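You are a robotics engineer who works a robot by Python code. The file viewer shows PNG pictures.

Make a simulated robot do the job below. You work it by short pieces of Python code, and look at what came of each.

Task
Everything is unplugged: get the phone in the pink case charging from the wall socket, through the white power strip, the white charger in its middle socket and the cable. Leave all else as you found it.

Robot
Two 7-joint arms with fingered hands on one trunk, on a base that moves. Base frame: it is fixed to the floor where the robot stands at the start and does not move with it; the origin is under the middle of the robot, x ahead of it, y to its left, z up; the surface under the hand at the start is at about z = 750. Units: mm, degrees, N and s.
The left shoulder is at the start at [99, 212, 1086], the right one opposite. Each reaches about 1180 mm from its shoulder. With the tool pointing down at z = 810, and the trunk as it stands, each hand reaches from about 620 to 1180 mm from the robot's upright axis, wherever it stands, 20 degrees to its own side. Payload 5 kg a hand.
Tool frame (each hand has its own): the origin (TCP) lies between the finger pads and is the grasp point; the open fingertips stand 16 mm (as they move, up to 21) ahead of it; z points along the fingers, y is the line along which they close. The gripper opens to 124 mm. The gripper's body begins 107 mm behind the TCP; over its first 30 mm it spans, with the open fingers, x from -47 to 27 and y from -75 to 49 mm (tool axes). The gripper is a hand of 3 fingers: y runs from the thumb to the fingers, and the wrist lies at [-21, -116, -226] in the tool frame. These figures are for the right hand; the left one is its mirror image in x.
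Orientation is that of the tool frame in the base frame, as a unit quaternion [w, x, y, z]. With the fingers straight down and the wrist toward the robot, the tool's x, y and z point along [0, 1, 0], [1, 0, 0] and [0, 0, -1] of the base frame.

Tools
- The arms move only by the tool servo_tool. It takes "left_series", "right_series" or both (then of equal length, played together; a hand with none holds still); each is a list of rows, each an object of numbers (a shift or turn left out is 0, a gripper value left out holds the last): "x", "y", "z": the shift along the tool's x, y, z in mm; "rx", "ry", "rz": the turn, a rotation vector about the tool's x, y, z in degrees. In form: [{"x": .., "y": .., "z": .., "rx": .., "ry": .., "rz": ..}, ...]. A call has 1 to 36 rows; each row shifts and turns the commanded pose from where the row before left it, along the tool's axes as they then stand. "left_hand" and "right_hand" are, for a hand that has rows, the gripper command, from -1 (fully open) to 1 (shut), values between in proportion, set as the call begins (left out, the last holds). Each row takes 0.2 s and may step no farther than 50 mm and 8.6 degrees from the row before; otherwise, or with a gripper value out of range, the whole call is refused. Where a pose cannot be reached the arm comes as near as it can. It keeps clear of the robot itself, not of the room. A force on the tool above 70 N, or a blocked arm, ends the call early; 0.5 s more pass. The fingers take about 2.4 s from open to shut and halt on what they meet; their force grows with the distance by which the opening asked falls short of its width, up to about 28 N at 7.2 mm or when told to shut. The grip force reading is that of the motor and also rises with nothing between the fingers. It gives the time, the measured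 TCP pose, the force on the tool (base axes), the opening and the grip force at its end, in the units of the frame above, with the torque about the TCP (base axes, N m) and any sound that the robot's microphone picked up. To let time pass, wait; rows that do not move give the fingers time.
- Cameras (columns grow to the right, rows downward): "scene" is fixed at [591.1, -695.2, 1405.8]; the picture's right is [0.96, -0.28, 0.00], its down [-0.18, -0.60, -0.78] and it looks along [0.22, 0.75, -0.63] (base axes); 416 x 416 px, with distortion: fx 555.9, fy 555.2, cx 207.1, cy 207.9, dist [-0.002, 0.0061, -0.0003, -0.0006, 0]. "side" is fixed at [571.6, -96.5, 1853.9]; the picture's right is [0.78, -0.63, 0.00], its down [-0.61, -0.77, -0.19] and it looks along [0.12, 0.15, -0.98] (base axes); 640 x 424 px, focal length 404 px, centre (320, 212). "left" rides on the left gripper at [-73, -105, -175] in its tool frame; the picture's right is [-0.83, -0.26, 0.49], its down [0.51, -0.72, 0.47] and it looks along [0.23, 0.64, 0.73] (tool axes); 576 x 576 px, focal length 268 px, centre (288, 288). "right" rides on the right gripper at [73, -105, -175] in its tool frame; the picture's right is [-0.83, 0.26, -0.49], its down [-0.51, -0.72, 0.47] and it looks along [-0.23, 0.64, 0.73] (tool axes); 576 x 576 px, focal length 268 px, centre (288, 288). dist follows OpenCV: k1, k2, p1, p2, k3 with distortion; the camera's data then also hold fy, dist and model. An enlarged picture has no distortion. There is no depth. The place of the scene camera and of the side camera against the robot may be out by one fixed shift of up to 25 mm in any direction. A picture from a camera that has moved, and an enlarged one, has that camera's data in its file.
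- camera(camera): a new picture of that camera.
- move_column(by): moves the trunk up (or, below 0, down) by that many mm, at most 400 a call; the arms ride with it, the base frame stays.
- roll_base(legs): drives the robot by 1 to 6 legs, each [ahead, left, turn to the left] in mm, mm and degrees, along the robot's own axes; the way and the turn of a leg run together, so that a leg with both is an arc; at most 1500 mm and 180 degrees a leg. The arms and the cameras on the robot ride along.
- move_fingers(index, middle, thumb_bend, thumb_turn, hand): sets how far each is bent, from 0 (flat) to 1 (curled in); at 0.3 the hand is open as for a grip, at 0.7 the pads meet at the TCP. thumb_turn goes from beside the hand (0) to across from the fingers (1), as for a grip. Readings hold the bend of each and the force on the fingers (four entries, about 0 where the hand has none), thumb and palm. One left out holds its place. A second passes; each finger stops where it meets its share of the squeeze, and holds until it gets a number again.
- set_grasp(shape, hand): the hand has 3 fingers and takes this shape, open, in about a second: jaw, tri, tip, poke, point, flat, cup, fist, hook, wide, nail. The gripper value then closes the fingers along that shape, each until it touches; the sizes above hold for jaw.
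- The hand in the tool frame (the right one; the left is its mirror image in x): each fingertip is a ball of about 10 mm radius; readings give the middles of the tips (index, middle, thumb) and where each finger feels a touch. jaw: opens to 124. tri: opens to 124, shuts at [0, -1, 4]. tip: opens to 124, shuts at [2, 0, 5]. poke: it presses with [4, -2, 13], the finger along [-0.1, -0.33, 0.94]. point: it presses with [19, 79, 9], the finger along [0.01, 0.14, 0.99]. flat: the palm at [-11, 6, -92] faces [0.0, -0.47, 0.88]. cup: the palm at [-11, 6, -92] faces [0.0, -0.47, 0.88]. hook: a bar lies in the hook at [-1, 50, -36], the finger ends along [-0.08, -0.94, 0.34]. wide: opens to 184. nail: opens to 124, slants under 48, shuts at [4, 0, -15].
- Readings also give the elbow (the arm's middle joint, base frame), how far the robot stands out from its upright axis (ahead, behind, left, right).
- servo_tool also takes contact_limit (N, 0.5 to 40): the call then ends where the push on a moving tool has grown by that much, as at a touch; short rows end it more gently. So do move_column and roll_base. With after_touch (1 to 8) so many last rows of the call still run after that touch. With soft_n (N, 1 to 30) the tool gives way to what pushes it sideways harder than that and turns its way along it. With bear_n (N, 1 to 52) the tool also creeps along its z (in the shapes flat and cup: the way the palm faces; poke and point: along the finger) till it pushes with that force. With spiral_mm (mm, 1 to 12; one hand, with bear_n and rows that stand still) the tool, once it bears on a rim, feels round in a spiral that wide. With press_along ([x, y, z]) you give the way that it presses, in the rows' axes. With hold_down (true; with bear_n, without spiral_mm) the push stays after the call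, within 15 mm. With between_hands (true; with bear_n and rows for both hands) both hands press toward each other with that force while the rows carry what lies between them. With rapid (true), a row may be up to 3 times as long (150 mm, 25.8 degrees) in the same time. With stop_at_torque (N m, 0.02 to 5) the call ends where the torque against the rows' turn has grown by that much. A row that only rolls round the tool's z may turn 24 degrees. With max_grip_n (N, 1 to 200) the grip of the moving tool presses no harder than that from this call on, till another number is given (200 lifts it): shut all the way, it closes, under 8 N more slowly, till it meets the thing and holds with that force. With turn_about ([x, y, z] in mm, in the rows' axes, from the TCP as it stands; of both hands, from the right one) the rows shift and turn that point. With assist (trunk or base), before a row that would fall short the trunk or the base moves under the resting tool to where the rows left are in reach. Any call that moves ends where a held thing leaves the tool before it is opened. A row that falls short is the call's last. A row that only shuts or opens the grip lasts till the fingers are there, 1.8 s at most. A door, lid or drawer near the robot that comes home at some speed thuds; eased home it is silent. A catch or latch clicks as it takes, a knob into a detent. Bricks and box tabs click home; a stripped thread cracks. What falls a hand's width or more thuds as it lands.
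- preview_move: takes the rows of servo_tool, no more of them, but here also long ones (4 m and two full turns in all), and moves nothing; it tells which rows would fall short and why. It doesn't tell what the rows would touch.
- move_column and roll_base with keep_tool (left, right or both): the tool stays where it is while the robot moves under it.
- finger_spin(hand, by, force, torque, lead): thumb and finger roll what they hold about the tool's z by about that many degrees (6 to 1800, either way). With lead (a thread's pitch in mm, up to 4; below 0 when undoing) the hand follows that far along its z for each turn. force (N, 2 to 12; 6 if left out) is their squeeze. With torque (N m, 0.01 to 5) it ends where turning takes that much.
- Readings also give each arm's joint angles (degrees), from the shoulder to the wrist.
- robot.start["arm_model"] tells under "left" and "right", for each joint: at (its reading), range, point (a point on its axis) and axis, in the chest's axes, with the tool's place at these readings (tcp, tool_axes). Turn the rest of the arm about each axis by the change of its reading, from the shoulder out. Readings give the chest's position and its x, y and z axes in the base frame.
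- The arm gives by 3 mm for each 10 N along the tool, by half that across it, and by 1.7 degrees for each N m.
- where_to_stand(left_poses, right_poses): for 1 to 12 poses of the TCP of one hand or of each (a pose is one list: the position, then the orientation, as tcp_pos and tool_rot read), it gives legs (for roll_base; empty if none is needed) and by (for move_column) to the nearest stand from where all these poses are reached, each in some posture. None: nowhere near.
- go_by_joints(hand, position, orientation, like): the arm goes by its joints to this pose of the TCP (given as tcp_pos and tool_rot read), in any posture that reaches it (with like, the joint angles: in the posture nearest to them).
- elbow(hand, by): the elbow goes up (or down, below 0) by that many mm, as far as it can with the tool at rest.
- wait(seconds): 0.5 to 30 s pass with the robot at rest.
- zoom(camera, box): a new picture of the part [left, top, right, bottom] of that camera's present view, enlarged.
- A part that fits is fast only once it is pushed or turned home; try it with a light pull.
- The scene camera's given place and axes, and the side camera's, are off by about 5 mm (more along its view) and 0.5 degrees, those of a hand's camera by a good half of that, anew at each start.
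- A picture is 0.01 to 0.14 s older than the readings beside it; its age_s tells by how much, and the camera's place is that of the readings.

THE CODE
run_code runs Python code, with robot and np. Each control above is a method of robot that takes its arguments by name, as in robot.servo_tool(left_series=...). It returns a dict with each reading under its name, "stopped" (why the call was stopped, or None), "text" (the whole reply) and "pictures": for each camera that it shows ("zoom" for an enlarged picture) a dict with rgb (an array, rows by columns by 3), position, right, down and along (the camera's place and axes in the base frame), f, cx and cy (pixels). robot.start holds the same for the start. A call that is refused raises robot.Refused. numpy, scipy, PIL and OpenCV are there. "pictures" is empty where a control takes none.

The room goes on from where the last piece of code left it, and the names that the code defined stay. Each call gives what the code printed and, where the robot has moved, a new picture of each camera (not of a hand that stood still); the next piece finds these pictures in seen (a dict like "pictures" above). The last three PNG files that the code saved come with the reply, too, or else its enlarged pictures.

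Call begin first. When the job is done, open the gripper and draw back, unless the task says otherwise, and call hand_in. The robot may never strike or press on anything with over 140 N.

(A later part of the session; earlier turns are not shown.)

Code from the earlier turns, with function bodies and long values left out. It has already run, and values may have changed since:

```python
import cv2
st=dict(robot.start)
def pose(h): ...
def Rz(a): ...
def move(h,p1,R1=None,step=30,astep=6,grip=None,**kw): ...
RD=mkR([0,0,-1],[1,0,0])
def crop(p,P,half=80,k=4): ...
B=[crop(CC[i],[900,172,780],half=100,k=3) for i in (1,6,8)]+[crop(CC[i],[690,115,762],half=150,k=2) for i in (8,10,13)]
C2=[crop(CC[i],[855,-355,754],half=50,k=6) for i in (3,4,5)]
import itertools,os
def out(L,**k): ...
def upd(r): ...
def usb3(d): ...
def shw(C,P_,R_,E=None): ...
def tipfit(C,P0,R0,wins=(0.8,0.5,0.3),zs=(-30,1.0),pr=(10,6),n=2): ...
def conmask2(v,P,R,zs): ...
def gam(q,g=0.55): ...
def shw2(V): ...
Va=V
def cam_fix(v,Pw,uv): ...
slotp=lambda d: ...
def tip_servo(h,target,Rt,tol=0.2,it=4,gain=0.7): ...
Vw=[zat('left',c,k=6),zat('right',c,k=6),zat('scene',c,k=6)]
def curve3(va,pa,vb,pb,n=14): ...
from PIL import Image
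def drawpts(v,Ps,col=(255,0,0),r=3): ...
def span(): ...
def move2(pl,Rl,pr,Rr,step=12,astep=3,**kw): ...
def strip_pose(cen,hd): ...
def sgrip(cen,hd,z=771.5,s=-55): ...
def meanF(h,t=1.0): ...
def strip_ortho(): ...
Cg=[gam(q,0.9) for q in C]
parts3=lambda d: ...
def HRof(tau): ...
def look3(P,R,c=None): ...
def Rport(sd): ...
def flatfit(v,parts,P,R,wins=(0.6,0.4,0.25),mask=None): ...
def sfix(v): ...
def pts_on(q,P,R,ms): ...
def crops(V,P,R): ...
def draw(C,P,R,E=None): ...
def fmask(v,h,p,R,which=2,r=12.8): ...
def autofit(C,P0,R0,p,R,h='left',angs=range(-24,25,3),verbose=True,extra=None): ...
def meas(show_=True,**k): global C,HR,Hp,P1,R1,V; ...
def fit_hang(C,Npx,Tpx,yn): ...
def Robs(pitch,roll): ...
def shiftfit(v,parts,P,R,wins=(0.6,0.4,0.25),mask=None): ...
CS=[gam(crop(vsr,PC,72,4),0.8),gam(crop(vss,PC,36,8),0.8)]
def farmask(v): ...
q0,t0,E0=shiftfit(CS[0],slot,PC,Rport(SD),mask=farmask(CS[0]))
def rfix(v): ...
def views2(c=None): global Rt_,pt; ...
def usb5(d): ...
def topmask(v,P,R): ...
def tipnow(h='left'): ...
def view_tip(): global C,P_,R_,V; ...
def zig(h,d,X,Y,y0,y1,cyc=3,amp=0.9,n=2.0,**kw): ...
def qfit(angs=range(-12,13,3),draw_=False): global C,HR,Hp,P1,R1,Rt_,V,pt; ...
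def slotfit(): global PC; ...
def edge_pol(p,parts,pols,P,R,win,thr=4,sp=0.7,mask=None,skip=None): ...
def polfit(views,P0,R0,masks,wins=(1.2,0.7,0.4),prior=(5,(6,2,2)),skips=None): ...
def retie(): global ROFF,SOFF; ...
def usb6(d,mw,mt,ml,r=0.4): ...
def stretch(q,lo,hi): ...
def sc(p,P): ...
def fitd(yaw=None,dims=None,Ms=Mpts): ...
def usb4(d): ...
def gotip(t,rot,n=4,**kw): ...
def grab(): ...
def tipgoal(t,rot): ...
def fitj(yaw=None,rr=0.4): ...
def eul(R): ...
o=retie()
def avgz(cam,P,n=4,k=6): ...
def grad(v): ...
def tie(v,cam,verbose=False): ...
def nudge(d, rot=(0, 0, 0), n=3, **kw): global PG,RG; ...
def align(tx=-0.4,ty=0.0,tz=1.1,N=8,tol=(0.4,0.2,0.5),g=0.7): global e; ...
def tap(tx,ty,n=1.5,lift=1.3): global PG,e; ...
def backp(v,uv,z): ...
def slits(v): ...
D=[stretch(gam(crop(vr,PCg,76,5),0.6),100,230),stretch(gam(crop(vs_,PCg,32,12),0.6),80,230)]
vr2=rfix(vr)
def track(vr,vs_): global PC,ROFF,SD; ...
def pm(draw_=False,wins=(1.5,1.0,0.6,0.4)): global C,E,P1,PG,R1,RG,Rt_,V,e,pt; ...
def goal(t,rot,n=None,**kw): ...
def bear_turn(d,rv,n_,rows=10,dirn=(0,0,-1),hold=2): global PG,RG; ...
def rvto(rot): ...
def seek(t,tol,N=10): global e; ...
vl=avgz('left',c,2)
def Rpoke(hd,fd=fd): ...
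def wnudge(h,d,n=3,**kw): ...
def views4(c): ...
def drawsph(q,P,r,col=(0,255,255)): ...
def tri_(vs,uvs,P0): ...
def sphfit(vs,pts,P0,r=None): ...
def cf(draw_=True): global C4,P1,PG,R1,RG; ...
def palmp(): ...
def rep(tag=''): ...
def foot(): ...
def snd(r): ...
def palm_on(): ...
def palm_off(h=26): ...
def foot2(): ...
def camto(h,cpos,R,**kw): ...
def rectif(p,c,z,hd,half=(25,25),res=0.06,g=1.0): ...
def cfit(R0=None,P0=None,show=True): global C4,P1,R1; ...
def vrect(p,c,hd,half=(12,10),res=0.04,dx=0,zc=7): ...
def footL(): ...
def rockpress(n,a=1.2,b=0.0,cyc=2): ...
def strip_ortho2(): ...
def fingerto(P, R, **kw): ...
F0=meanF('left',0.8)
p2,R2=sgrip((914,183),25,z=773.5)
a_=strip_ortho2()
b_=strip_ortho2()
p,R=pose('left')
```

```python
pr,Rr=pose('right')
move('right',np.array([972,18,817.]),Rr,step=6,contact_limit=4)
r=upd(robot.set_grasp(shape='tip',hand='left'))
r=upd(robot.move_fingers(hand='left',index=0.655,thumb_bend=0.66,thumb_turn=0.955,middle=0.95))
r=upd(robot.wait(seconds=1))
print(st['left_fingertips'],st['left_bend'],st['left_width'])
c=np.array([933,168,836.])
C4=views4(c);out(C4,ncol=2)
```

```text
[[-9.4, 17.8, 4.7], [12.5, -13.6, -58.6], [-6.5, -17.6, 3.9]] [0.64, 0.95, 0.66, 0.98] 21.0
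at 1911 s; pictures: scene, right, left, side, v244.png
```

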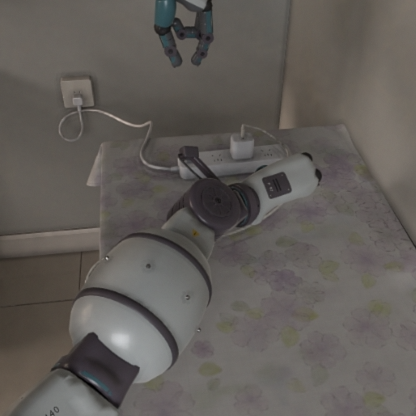

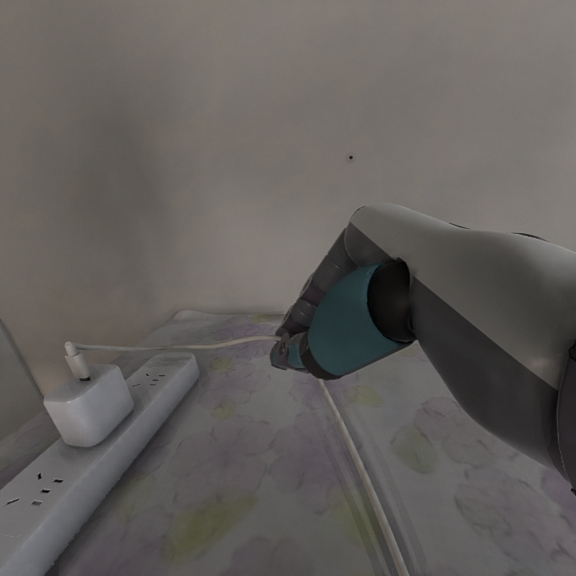

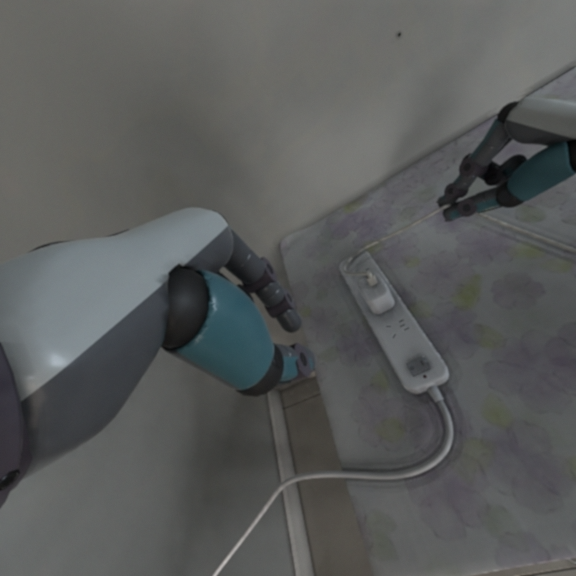

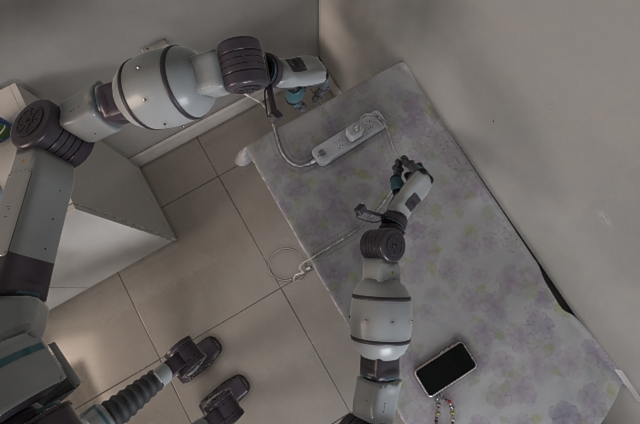

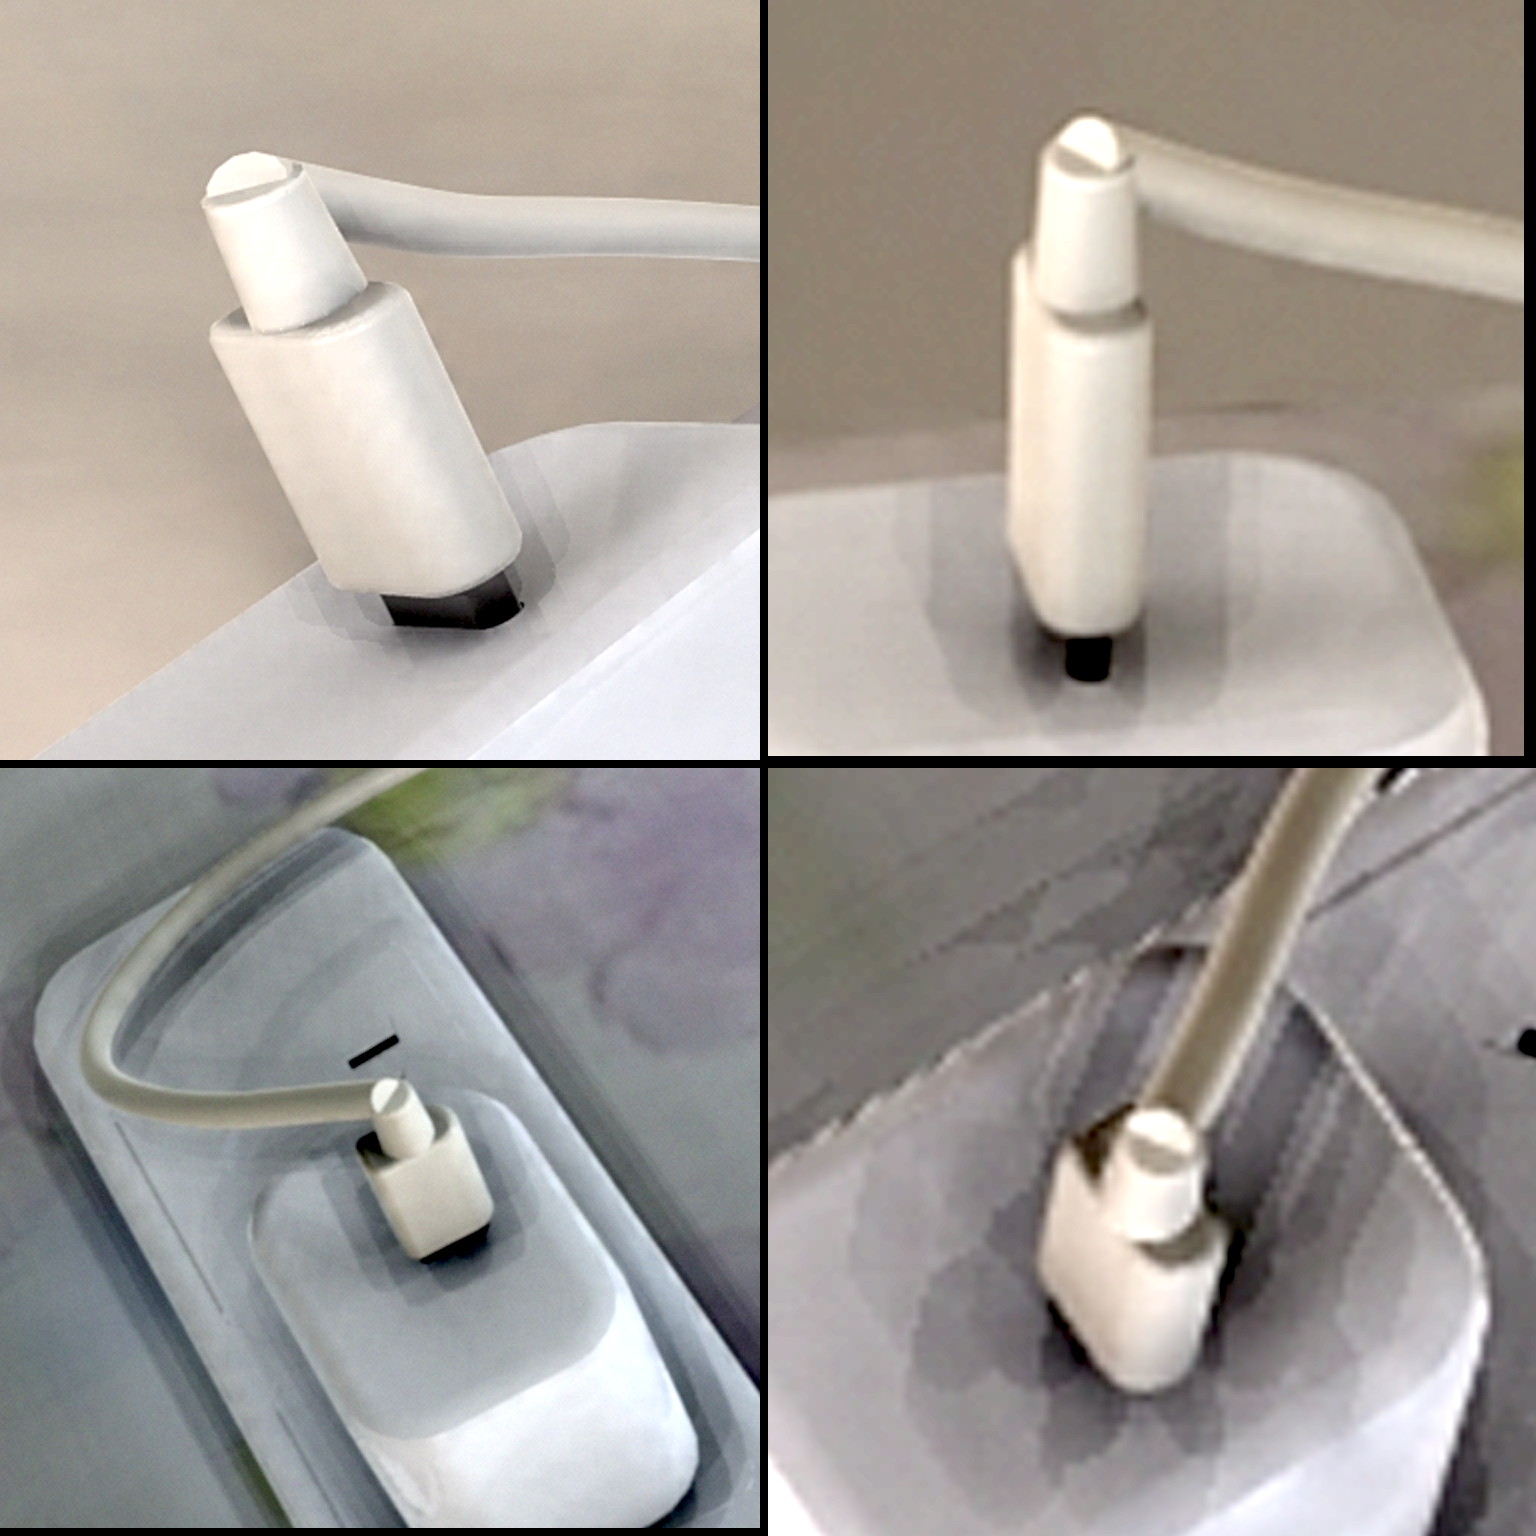

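```python
SD=-5.
ex=Rz(SD)@np.array([1,0,0.]);ey=Rz(SD)@np.array([0,1,0.])
uvs=[np.array([252,187.]),np.array([1087-768,152.]),np.array([391,1099-768.]),np.array([1164-768,1145-768.])]
Pt,res=tri_(C4,uvs,c+[0,0,15]);print(Pt,res)
Pt2,res=tri_(C4[:3:2],uvs[:3:2],c+[0,0,15]);print(Pt2,res)
PIN2=np.array([-8.0,0.2,4.3])
Rg=Rz(SD)@RD
move('left',Pt+[0,0,60]-Rg@PIN2,Rg,step=20)
move('left',Pt+[0,0,16]-Rg@PIN2,Rg,step=6,contact_limit=2)
def tipsW(h='left'):
    p,R=pose(h);return np.array(st[h+'_fingertips'])@R.T+p
def v4(c,hw=260):
    return [gam(crop(rfix(avgz('right',c,1)),c,hw,1),0.7),gam(crop(avgz('scene',c,4),c,hw//4,4),0.7),gam(crop(avgz('left',c,1),c,hw,1),0.7),gam(crop(avgz('side',c,3),c,hw//5,5),0.7)]
T=tipsW();print(T)
V=v4(Pt+[0,0,3]);out([drawpts(drawsph(drawsph(q,T[0],9.5),T[2],9.5),[Pt]) for q in V],ncol=2)
```

```text
[927.92 164.61 851.86] [-0.4  0.5  0.3  0.6 -0.1 -1.4 -0.8 -0.3]
[928.04 164.92 851.39] [-0.4  0.9 -0.3 -1. ]
[[947.56 160.66 867.71]
 [917.93 185.37 930.83]
 [912.59 166.9  868.27]]
at 1915 s; pictures: scene, left, side, v245.png
```

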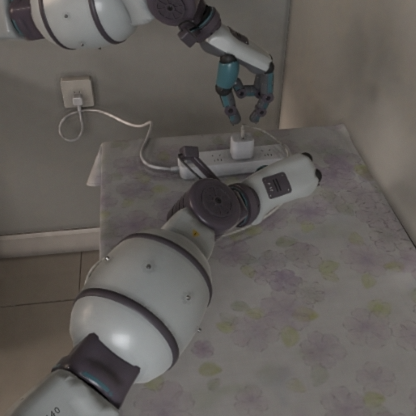

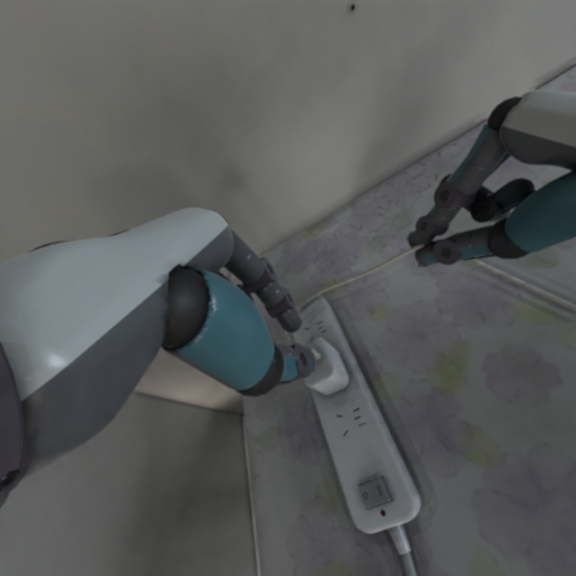

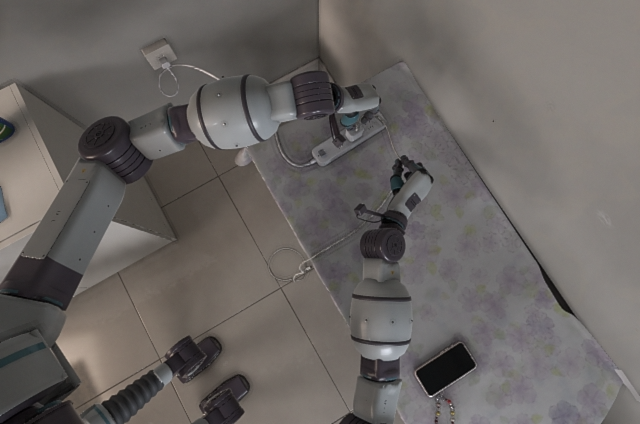

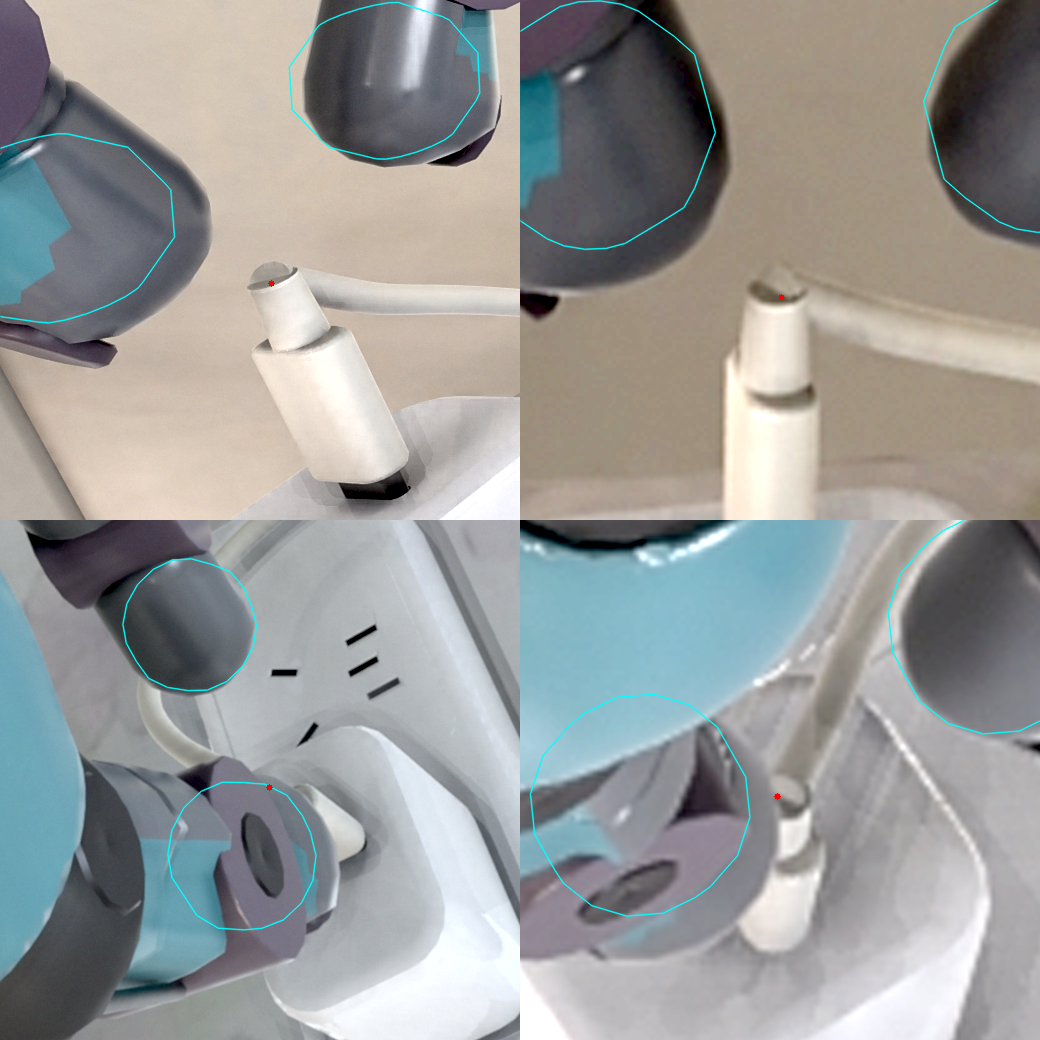

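```python
F0=meanF('left',1.0)
wnudge('left',[-1.8,2.8,0],2)
wnudge('left',[0,0,-27.5],9,contact_limit=2)
print(meanF('left',0.8)-F0)
T=tipsW();print(T)
V=v4(Pt+[0,0,-12]);out([drawpts(drawsph(drawsph(q,T[0],9.5),T[2],9.5),[Pt]) for q in V],ncol=2)
```

```text
[ 0.38  0.16 -0.3 ]
[[945.06 163.46 840.71]
 [915.43 188.17 903.83]
 [910.09 169.7  841.27]]
at 1919 s; pictures: scene, left, side, v246.png
```

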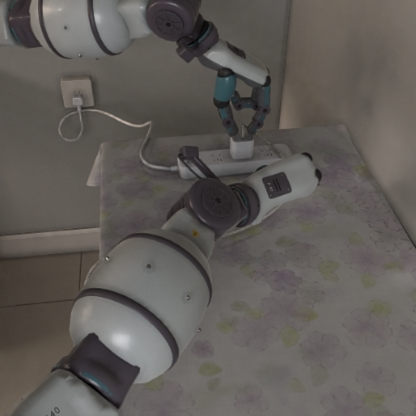

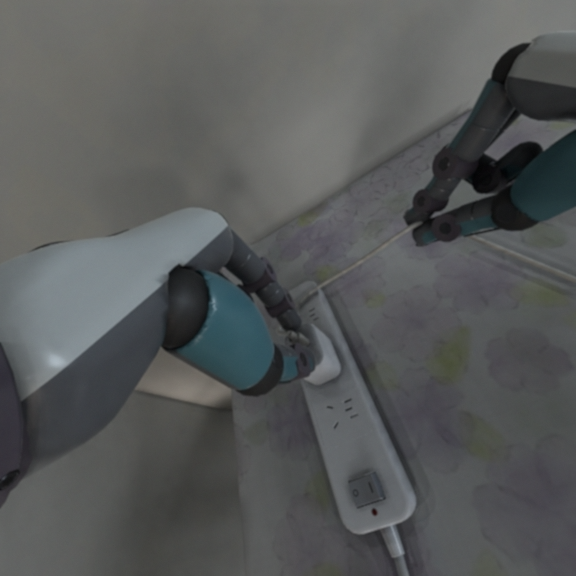

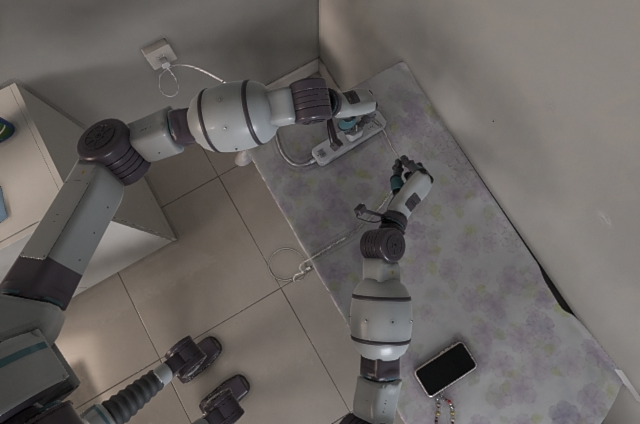

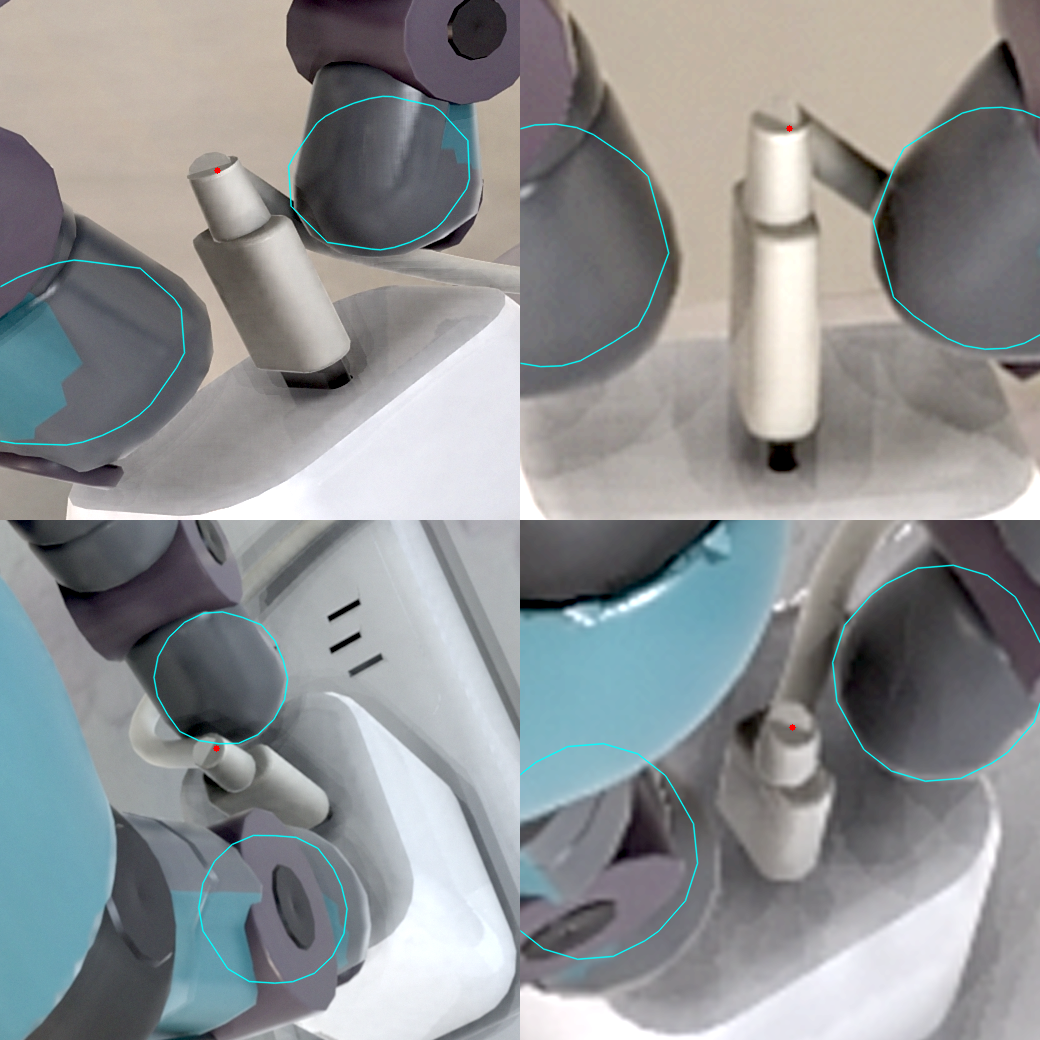

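```python
r=upd(robot.servo_tool(left_series=[{}],max_grip_n=12))
r=upd(robot.move_fingers(hand='left',index=0.682,thumb_bend=0.685));print(st['left_fingertips'],st['left_bend'],st['left_finger forces'])
r=upd(robot.move_fingers(hand='left',index=0.8,thumb_bend=0.8));print(st['left_fingertips'],st['left_bend'],st['left_finger forces'])
print(meanF('left',1.0)-F0,st['left_moment'],st['left_finger forces'],st['left_touch'])
T=tipsW();print(T)
V=v4(Pt+[0,0,-12]);out([drawpts(q,[Pt]) for q in V],ncol=2)
```

```text
[[-9.1, 12.6, 6.0], [12.5, -13.6, -58.6], [-7.1, -14.9, 4.4]] [0.67, 0.95, 0.68, 0.99] [0.0, 0.0, 0.0, 0.0, 0.0, 0.1]
[[-10.0, 14.1, 5.3], [12.5, -13.6, -58.6], [-8.2, -7.2, 0.8]] [0.67, 0.95, 0.68, 0.99] [8.8, 0.0, 0.1, 0.0, 9.6, 0.0]
[ 0.36  0.28 -0.85] [0.01, -0.04, -0.05] [9.2, 0.0, 0.0, 0.1, 9.9, 0.1] [[-7.3, 7.4, 4.7], None, [-10.3, 0.3, 2.6]]
[[939.92 164.69 838.52]
 [913.97 189.77 902.19]
 [919.33 169.39 843.64]]
at 1923 s; pictures: scene, left, side, v247.png
```

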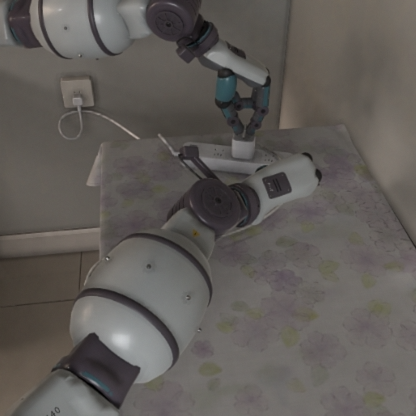

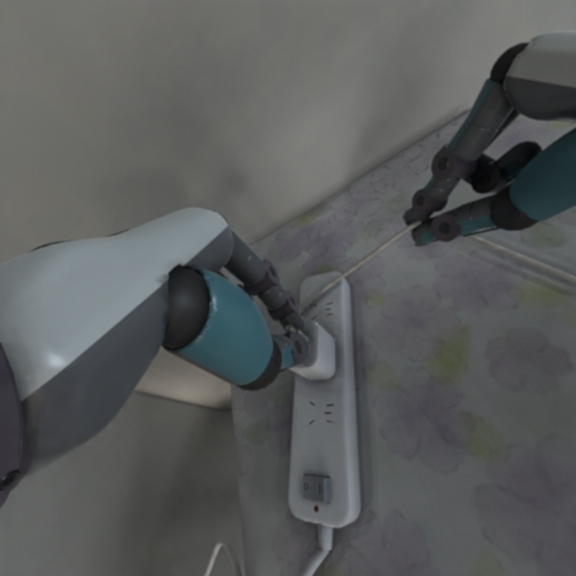

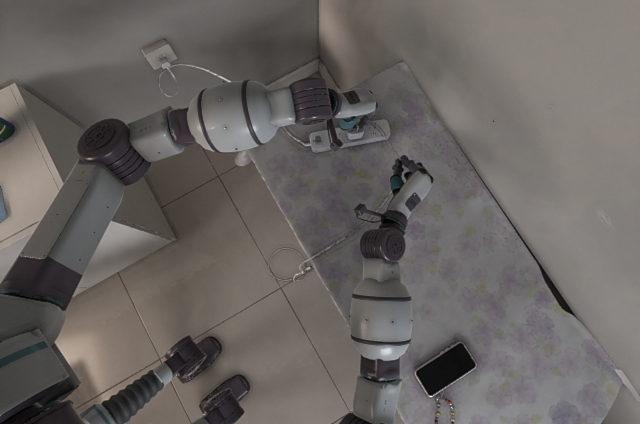

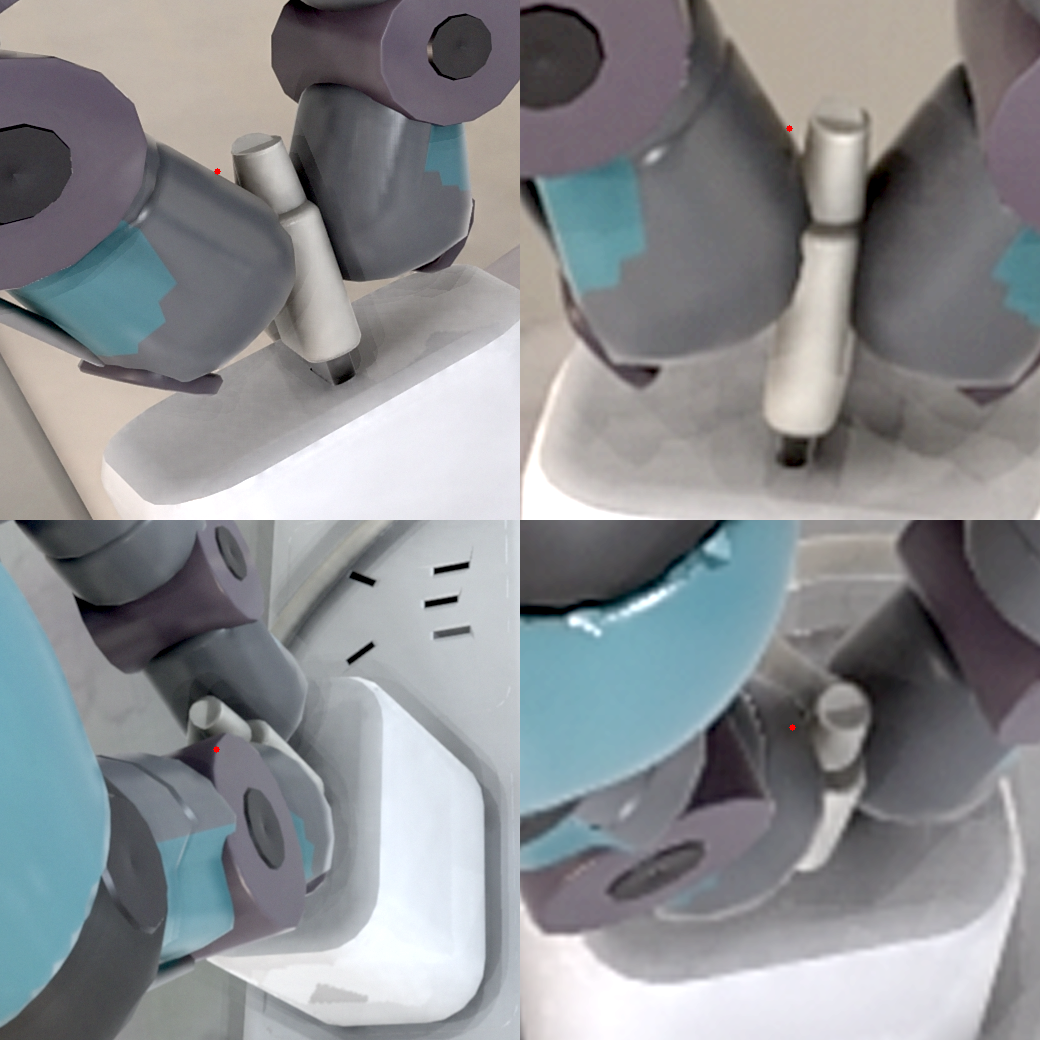

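```python
r=upd(robot.move_fingers(hand='left',index=0.67,thumb_bend=0.67))
r=upd(robot.servo_tool(left_series=[{}]*5,left_hand=0.66,max_grip_n=200))
r=upd(robot.wait(seconds=0.7))
print(st['left_fingertips'],st['left_width'],st['left_shape'])
T=tipsW();print(T)
V=v4(Pt+[0,0,-12]);out([drawpts(drawsph(drawsph(q,T[0],9.5),T[2],9.5),[Pt]) for q in V],ncol=2)
Image.fromarray(strip_ortho2()).save('r1.png')
```

```text
[[-1.6, 19.8, 4.6], [12.7, -4.7, -57.1], [0.5, -22.0, 3.6]] 19.2 tip
[[945.99 170.64 841.04]
 [922.52 187.13 902.59]
 [904.57 176.68 841.75]]
at 1928 s; pictures: scene, left, side, v248.png, r1.png
```

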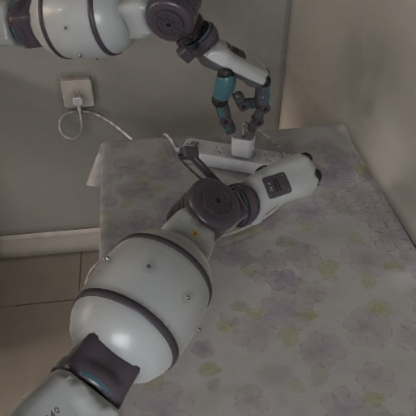

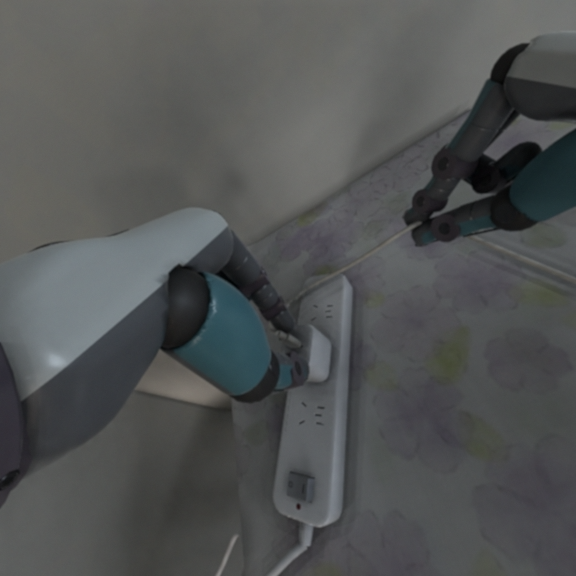

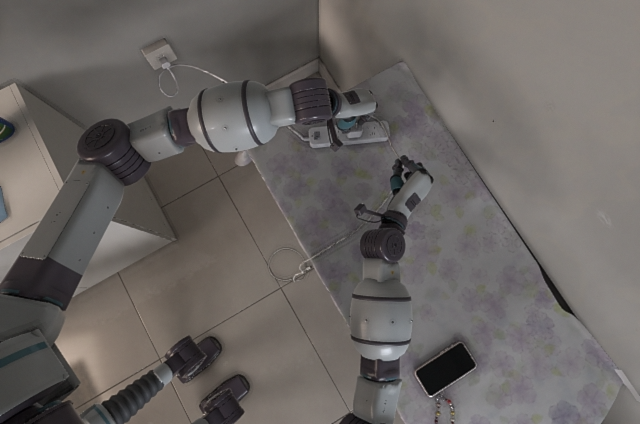

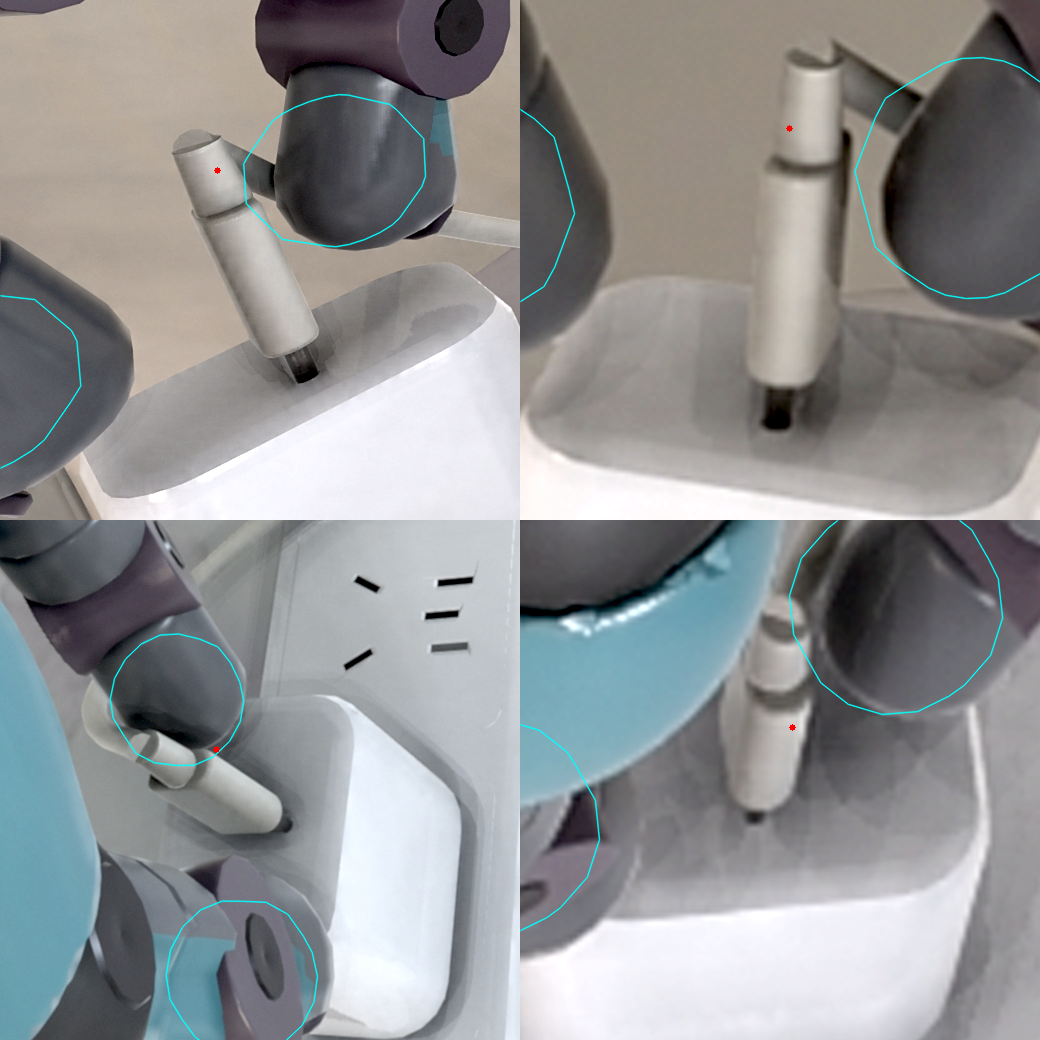

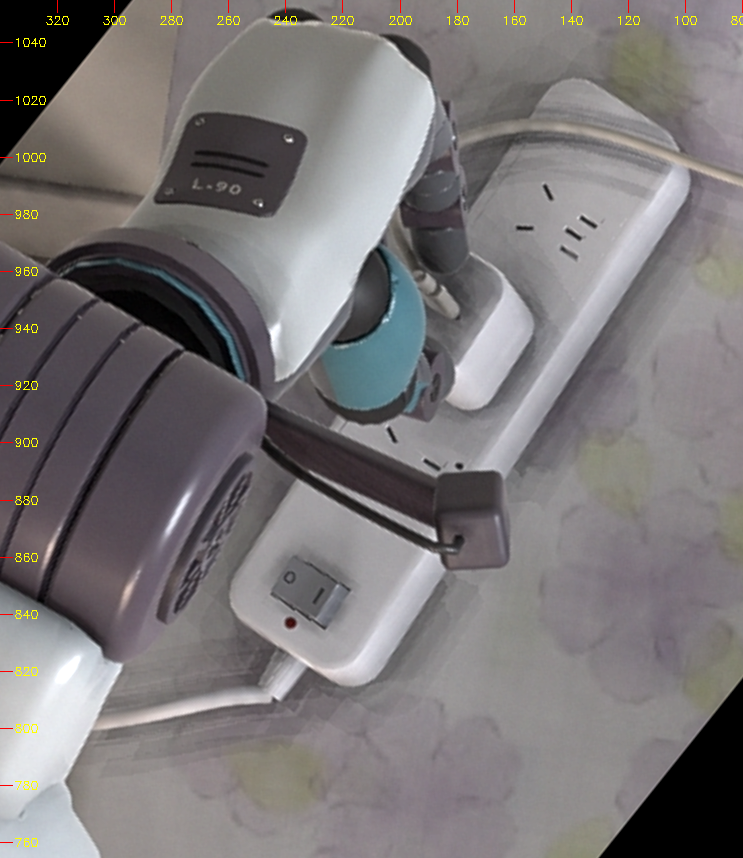

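```python
wnudge('left',[0,0,45],8,contact_limit=3)
import glob
L=[]
for k,v in list(globals().items()):
    vs=v if isinstance(v,(list,tuple)) else [v]
    for i,q in enumerate(vs):
        if isinstance(q,dict) and 'rgb' in q and 'f' in q and 'position' in q:
            d=np.linalg.norm(np.array(q['position'])-[920,200,822])
            if q['f']/d>6: L.append((k,i,np.round(q['position']),round(q['f']/d,1),np.asarray(q['rgb']).shape))
for l in L: print(l)
print(os.getcwd(),len(glob.glob('*.png')))
```

```text
('B', 2, array([ 696.,  144., 1084.]), np.float64(6.9), (600, 600, 3))
('C', 0, array([768.,  49., 925.]), np.float64(6.7), (460, 460, 3))
('C', 1, array([ 610., -695., 1388.]), np.float64(9.1), (432, 432, 3))
('D', 0, array([769.,  48., 925.]), np.float64(33.8), (760, 760, 3))
('D', 1, array([ 610., -695., 1388.]), np.float64(36.4), (768, 768, 3))
('C2', 0, array([ 737., -294., 1065.]), np.float64(8.3), (600, 600, 3))
('C2', 1, array([ 674., -480., 1089.]), np.float64(6.2), (600, 600, 3))
('C2', 2, array([ 668., -343., 1096.]), np.float64(7.3), (600, 600, 3))
('q', 0, array([757., 192., 891.]), np.float64(18.1), (800, 800, 3))
('vr', 0, array([768.,  48., 924.]), np.float64(6.8), (576, 576, 3))
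('vs', 0, array([769.,  48., 925.]), np.float64(13.5), (760, 760, 3))
('vs', 1, array([ 610., -695., 1388.]), np.float64(18.2), (756, 756, 3))
('vs', 2, array([ 591., -109., 1846.]), np.float64(17.2), (768, 768, 3))
('q0', 0, array([733.,   8., 943.]), np.float64(21.9), (576, 576, 3))
('s_before', 0, array([ 591., -108., 1846.]), np.float64(12.9), (576, 576, 3))
('VT', 4, array([ 633.,  202., 1076.]), np.float64(6.3), (600, 600, 3))
('o', 0, array([733.,  10., 944.]), np.float64(21.9), (576, 576, 3))
('o', 1, array([ 610., -695., 1388.]), np.float64(24.3), (576, 576, 3))
('v2', 0, array([ 591., -108., 1846.]), np.float64(8.7), (600, 600, 3))
('vl', 0, array([818., 406., 882.]), np.float64(6.7), (576, 576, 3))
('V', 1, array([ 610., -695., 1388.]), np.float64(12.1), (520, 520, 3))
('V', 2, array([ 814.,  109., 1020.]), np.float64(6.6), (520, 520, 3))
('V', 3, array([ 591., -109., 1846.]), np.float64(10.8), (520, 520, 3))
('Va', 0, array([859.,  39., 997.]), np.float64(6.5), (576, 576, 3))
('Cg', 0, array([ 638.,   66., 1108.]), np.float64(7.6), (576, 576, 3))
('Cg', 2, array([ 591., -108., 1846.]), np.float64(12.9), (576, 576, 3))
('Vw', 0, array([859.,  41., 997.]), np.float64(6.6), (576, 576, 3))
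('CS', 0, array([733.,   8., 943.]), np.float64(21.9), (576, 576, 3))
('CS', 1, array([ 611., -695., 1388.]), np.float64(24.3), (576, 576, 3))
('q1', 0, array([ 611., -695., 1388.]), np.float64(24.3), (576, 576, 3))
('vr2', 0, array([769.,  48., 925.]), np.float64(6.8), (576, 576, 3))
('C3', 0, array([768.,  48., 924.]), np.float64(13.5), (760, 760, 3))
('C3', 1, array([ 610., -695., 1388.]), np.float64(18.2), (756, 756, 3))
('C3', 2, array([818., 406., 882.]), np.float64(13.5), (760, 760, 3))
('FT', 0, array([768.,  47., 924.]), np.float64(13.5), (560, 560, 3))
('FT', 1, array([ 610., -695., 1388.]), np.float64(18.2), (564, 564, 3))
('FT', 2, array([757., 192., 891.]), np.float64(18.1), (560, 560, 3))
('C4', 0, array([788., -15., 926.]), np.float64(11.8), (760, 760, 3))
('C4', 1, array([ 610., -695., 1388.]), np.float64(18.2), (756, 756, 3))
('C4', 2, array([ 729.,  195., 1133.]), np.float64(8.8), (760, 760, 3))
('C4', 3, array([ 591., -109., 1846.]), np.float64(17.2), (768, 768, 3))
('vt', 0, array([ 899.,  211., 1036.]), np.float64(7.5), (576, 576, 3))
('vtop', 0, array([ 899.,  211., 1036.]), np.float64(7.5), (576, 576, 3))
('vr_', 0, array([768.,  47., 923.]), np.float64(6.7), (576, 576, 3))
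/workdir/runs/start0 253
at 1931 s; pictures: scene, left, side
```

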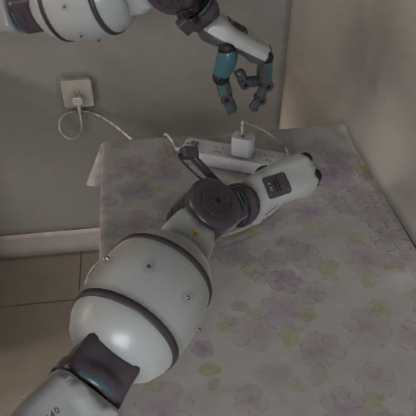

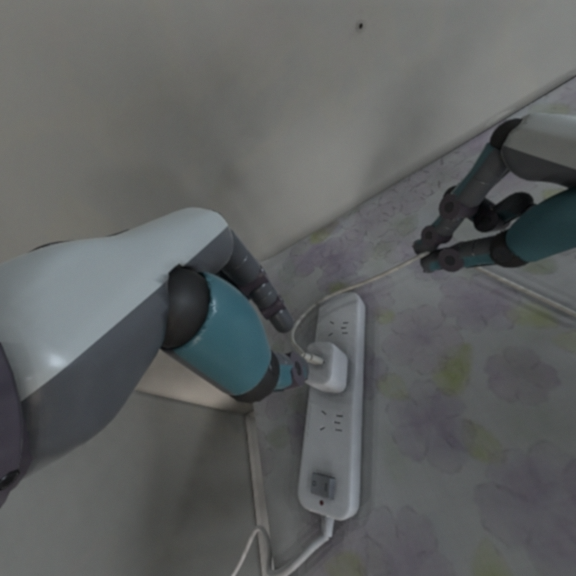

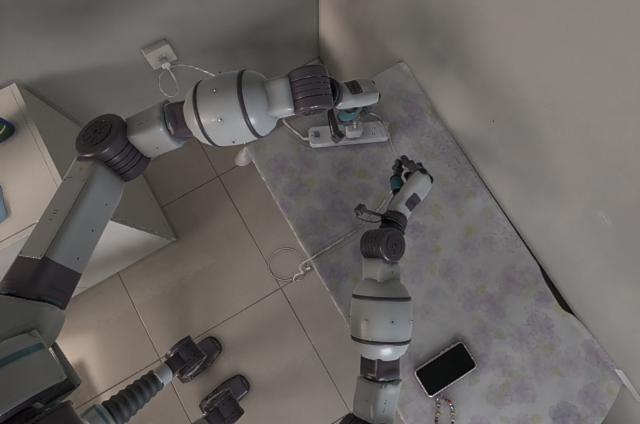

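```python
def sq(q,s=440): 
    im=np.asarray(q['rgb']);return cv2.resize(im,(s,int(s*im.shape[0]/im.shape[1])),interpolation=cv2.INTER_AREA)[:s]
L=[Cg[0],Cg[2],Va[0],Vw[0],q0,o[0],CS[0],vl[0] if isinstance(vl,list) else vl,D[0],vr2,C2[0],B[2]]
ims=[np.pad(sq(q),((0,440-sq(q).shape[0]),(0,0),(0,0))) for q in L]
Image.fromarray(np.vstack([np.hstack(ims[i:i+4]) for i in range(0,12,4)])).save('r1.png')
```

```text
at 1931 s; pictures: r1.png
```

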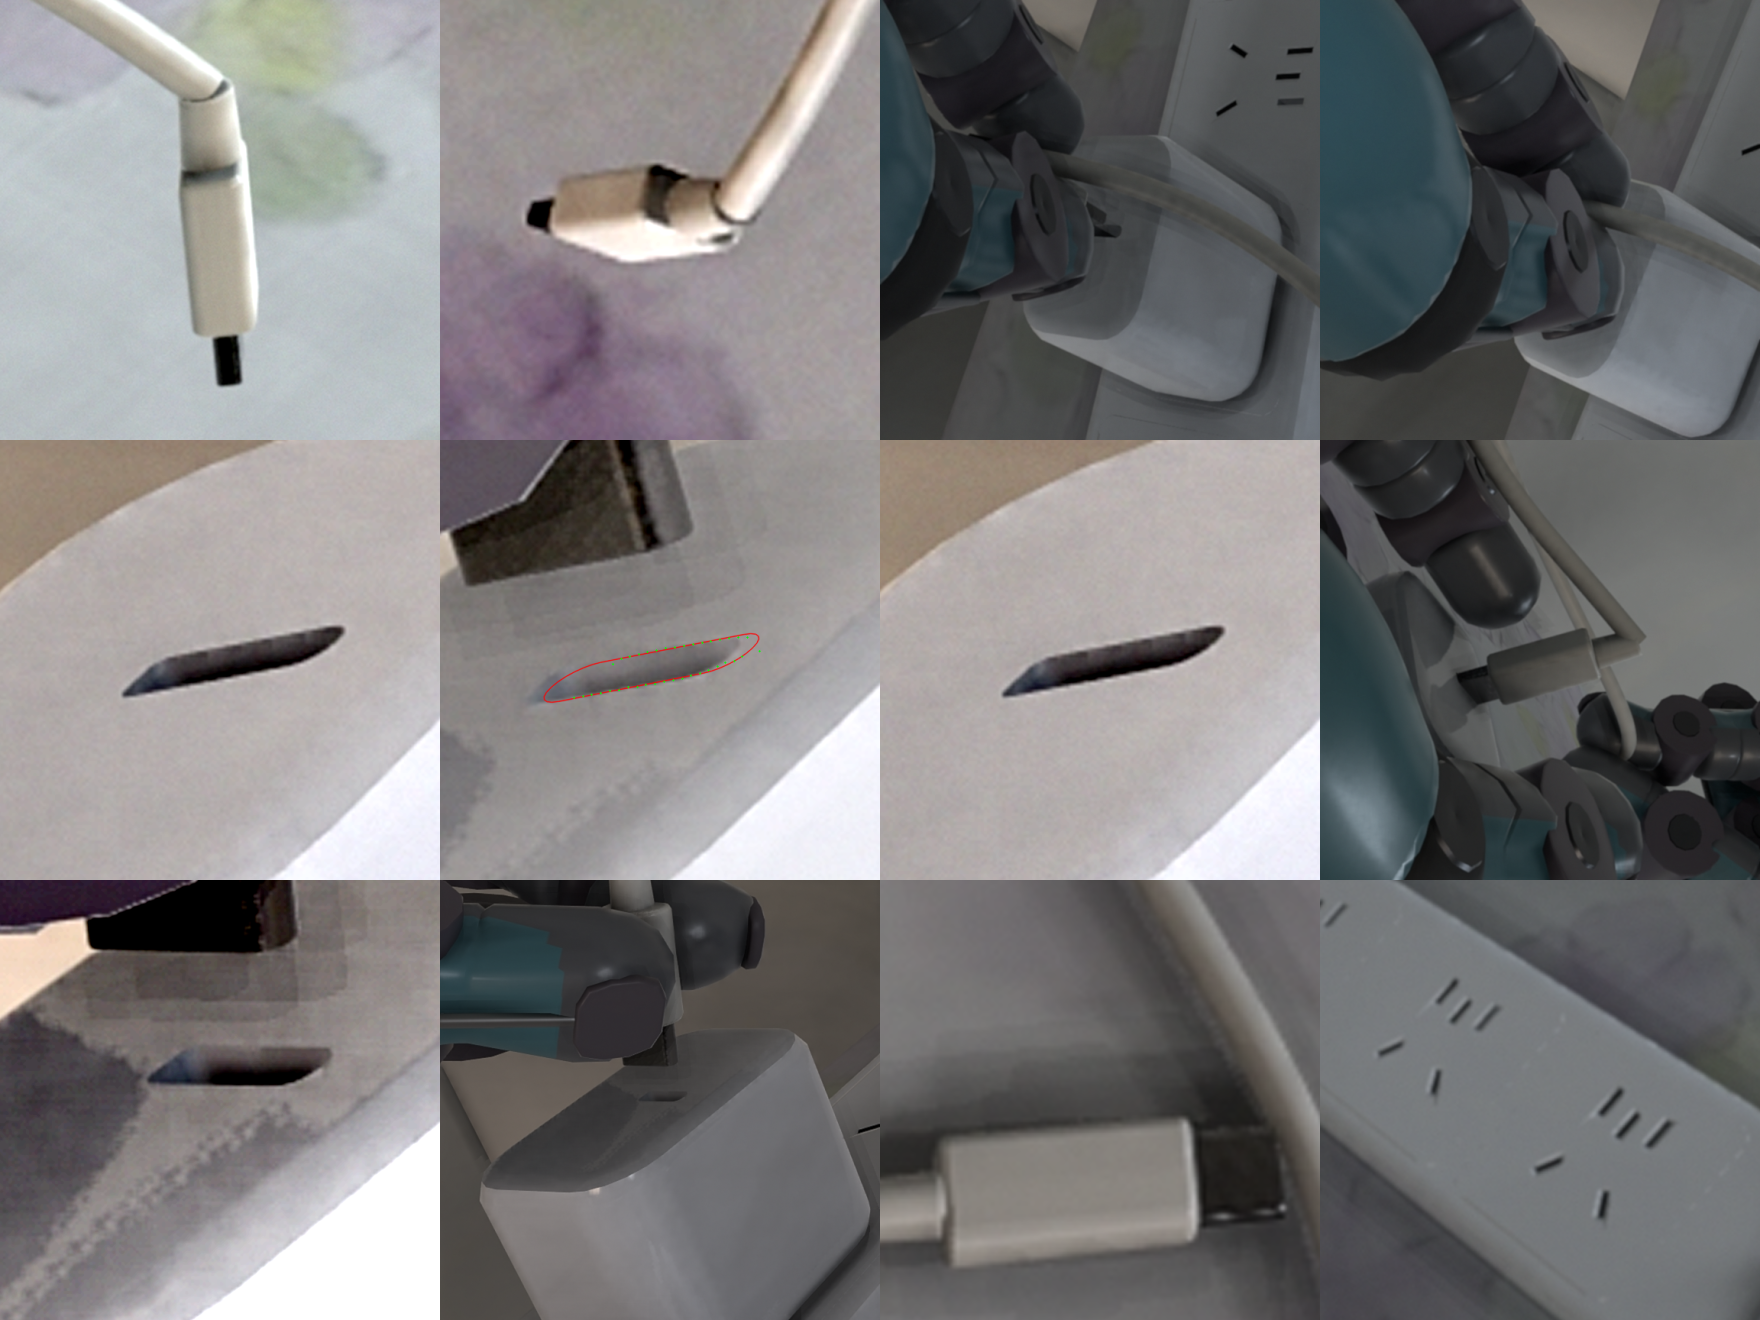

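```python
SD=-34.5
ex=Rz(SD)@np.array([1,0,0.]);ey=Rz(SD)@np.array([0,1,0.])
Rg=Rz(SD+6)@RD
Pt=np.array([929.,171,852])
move('left',Pt+[0,0,45]-Rg@np.array([-2.5,-1,4.3]),Rg,step=10,astep=4)
c=Pt-[0,0,15]
C4=views4(c);out(C4,ncol=2)
```

```text
MISS left 3.3 0.3
at 1932 s; pictures: scene, left, side, v249.png
```

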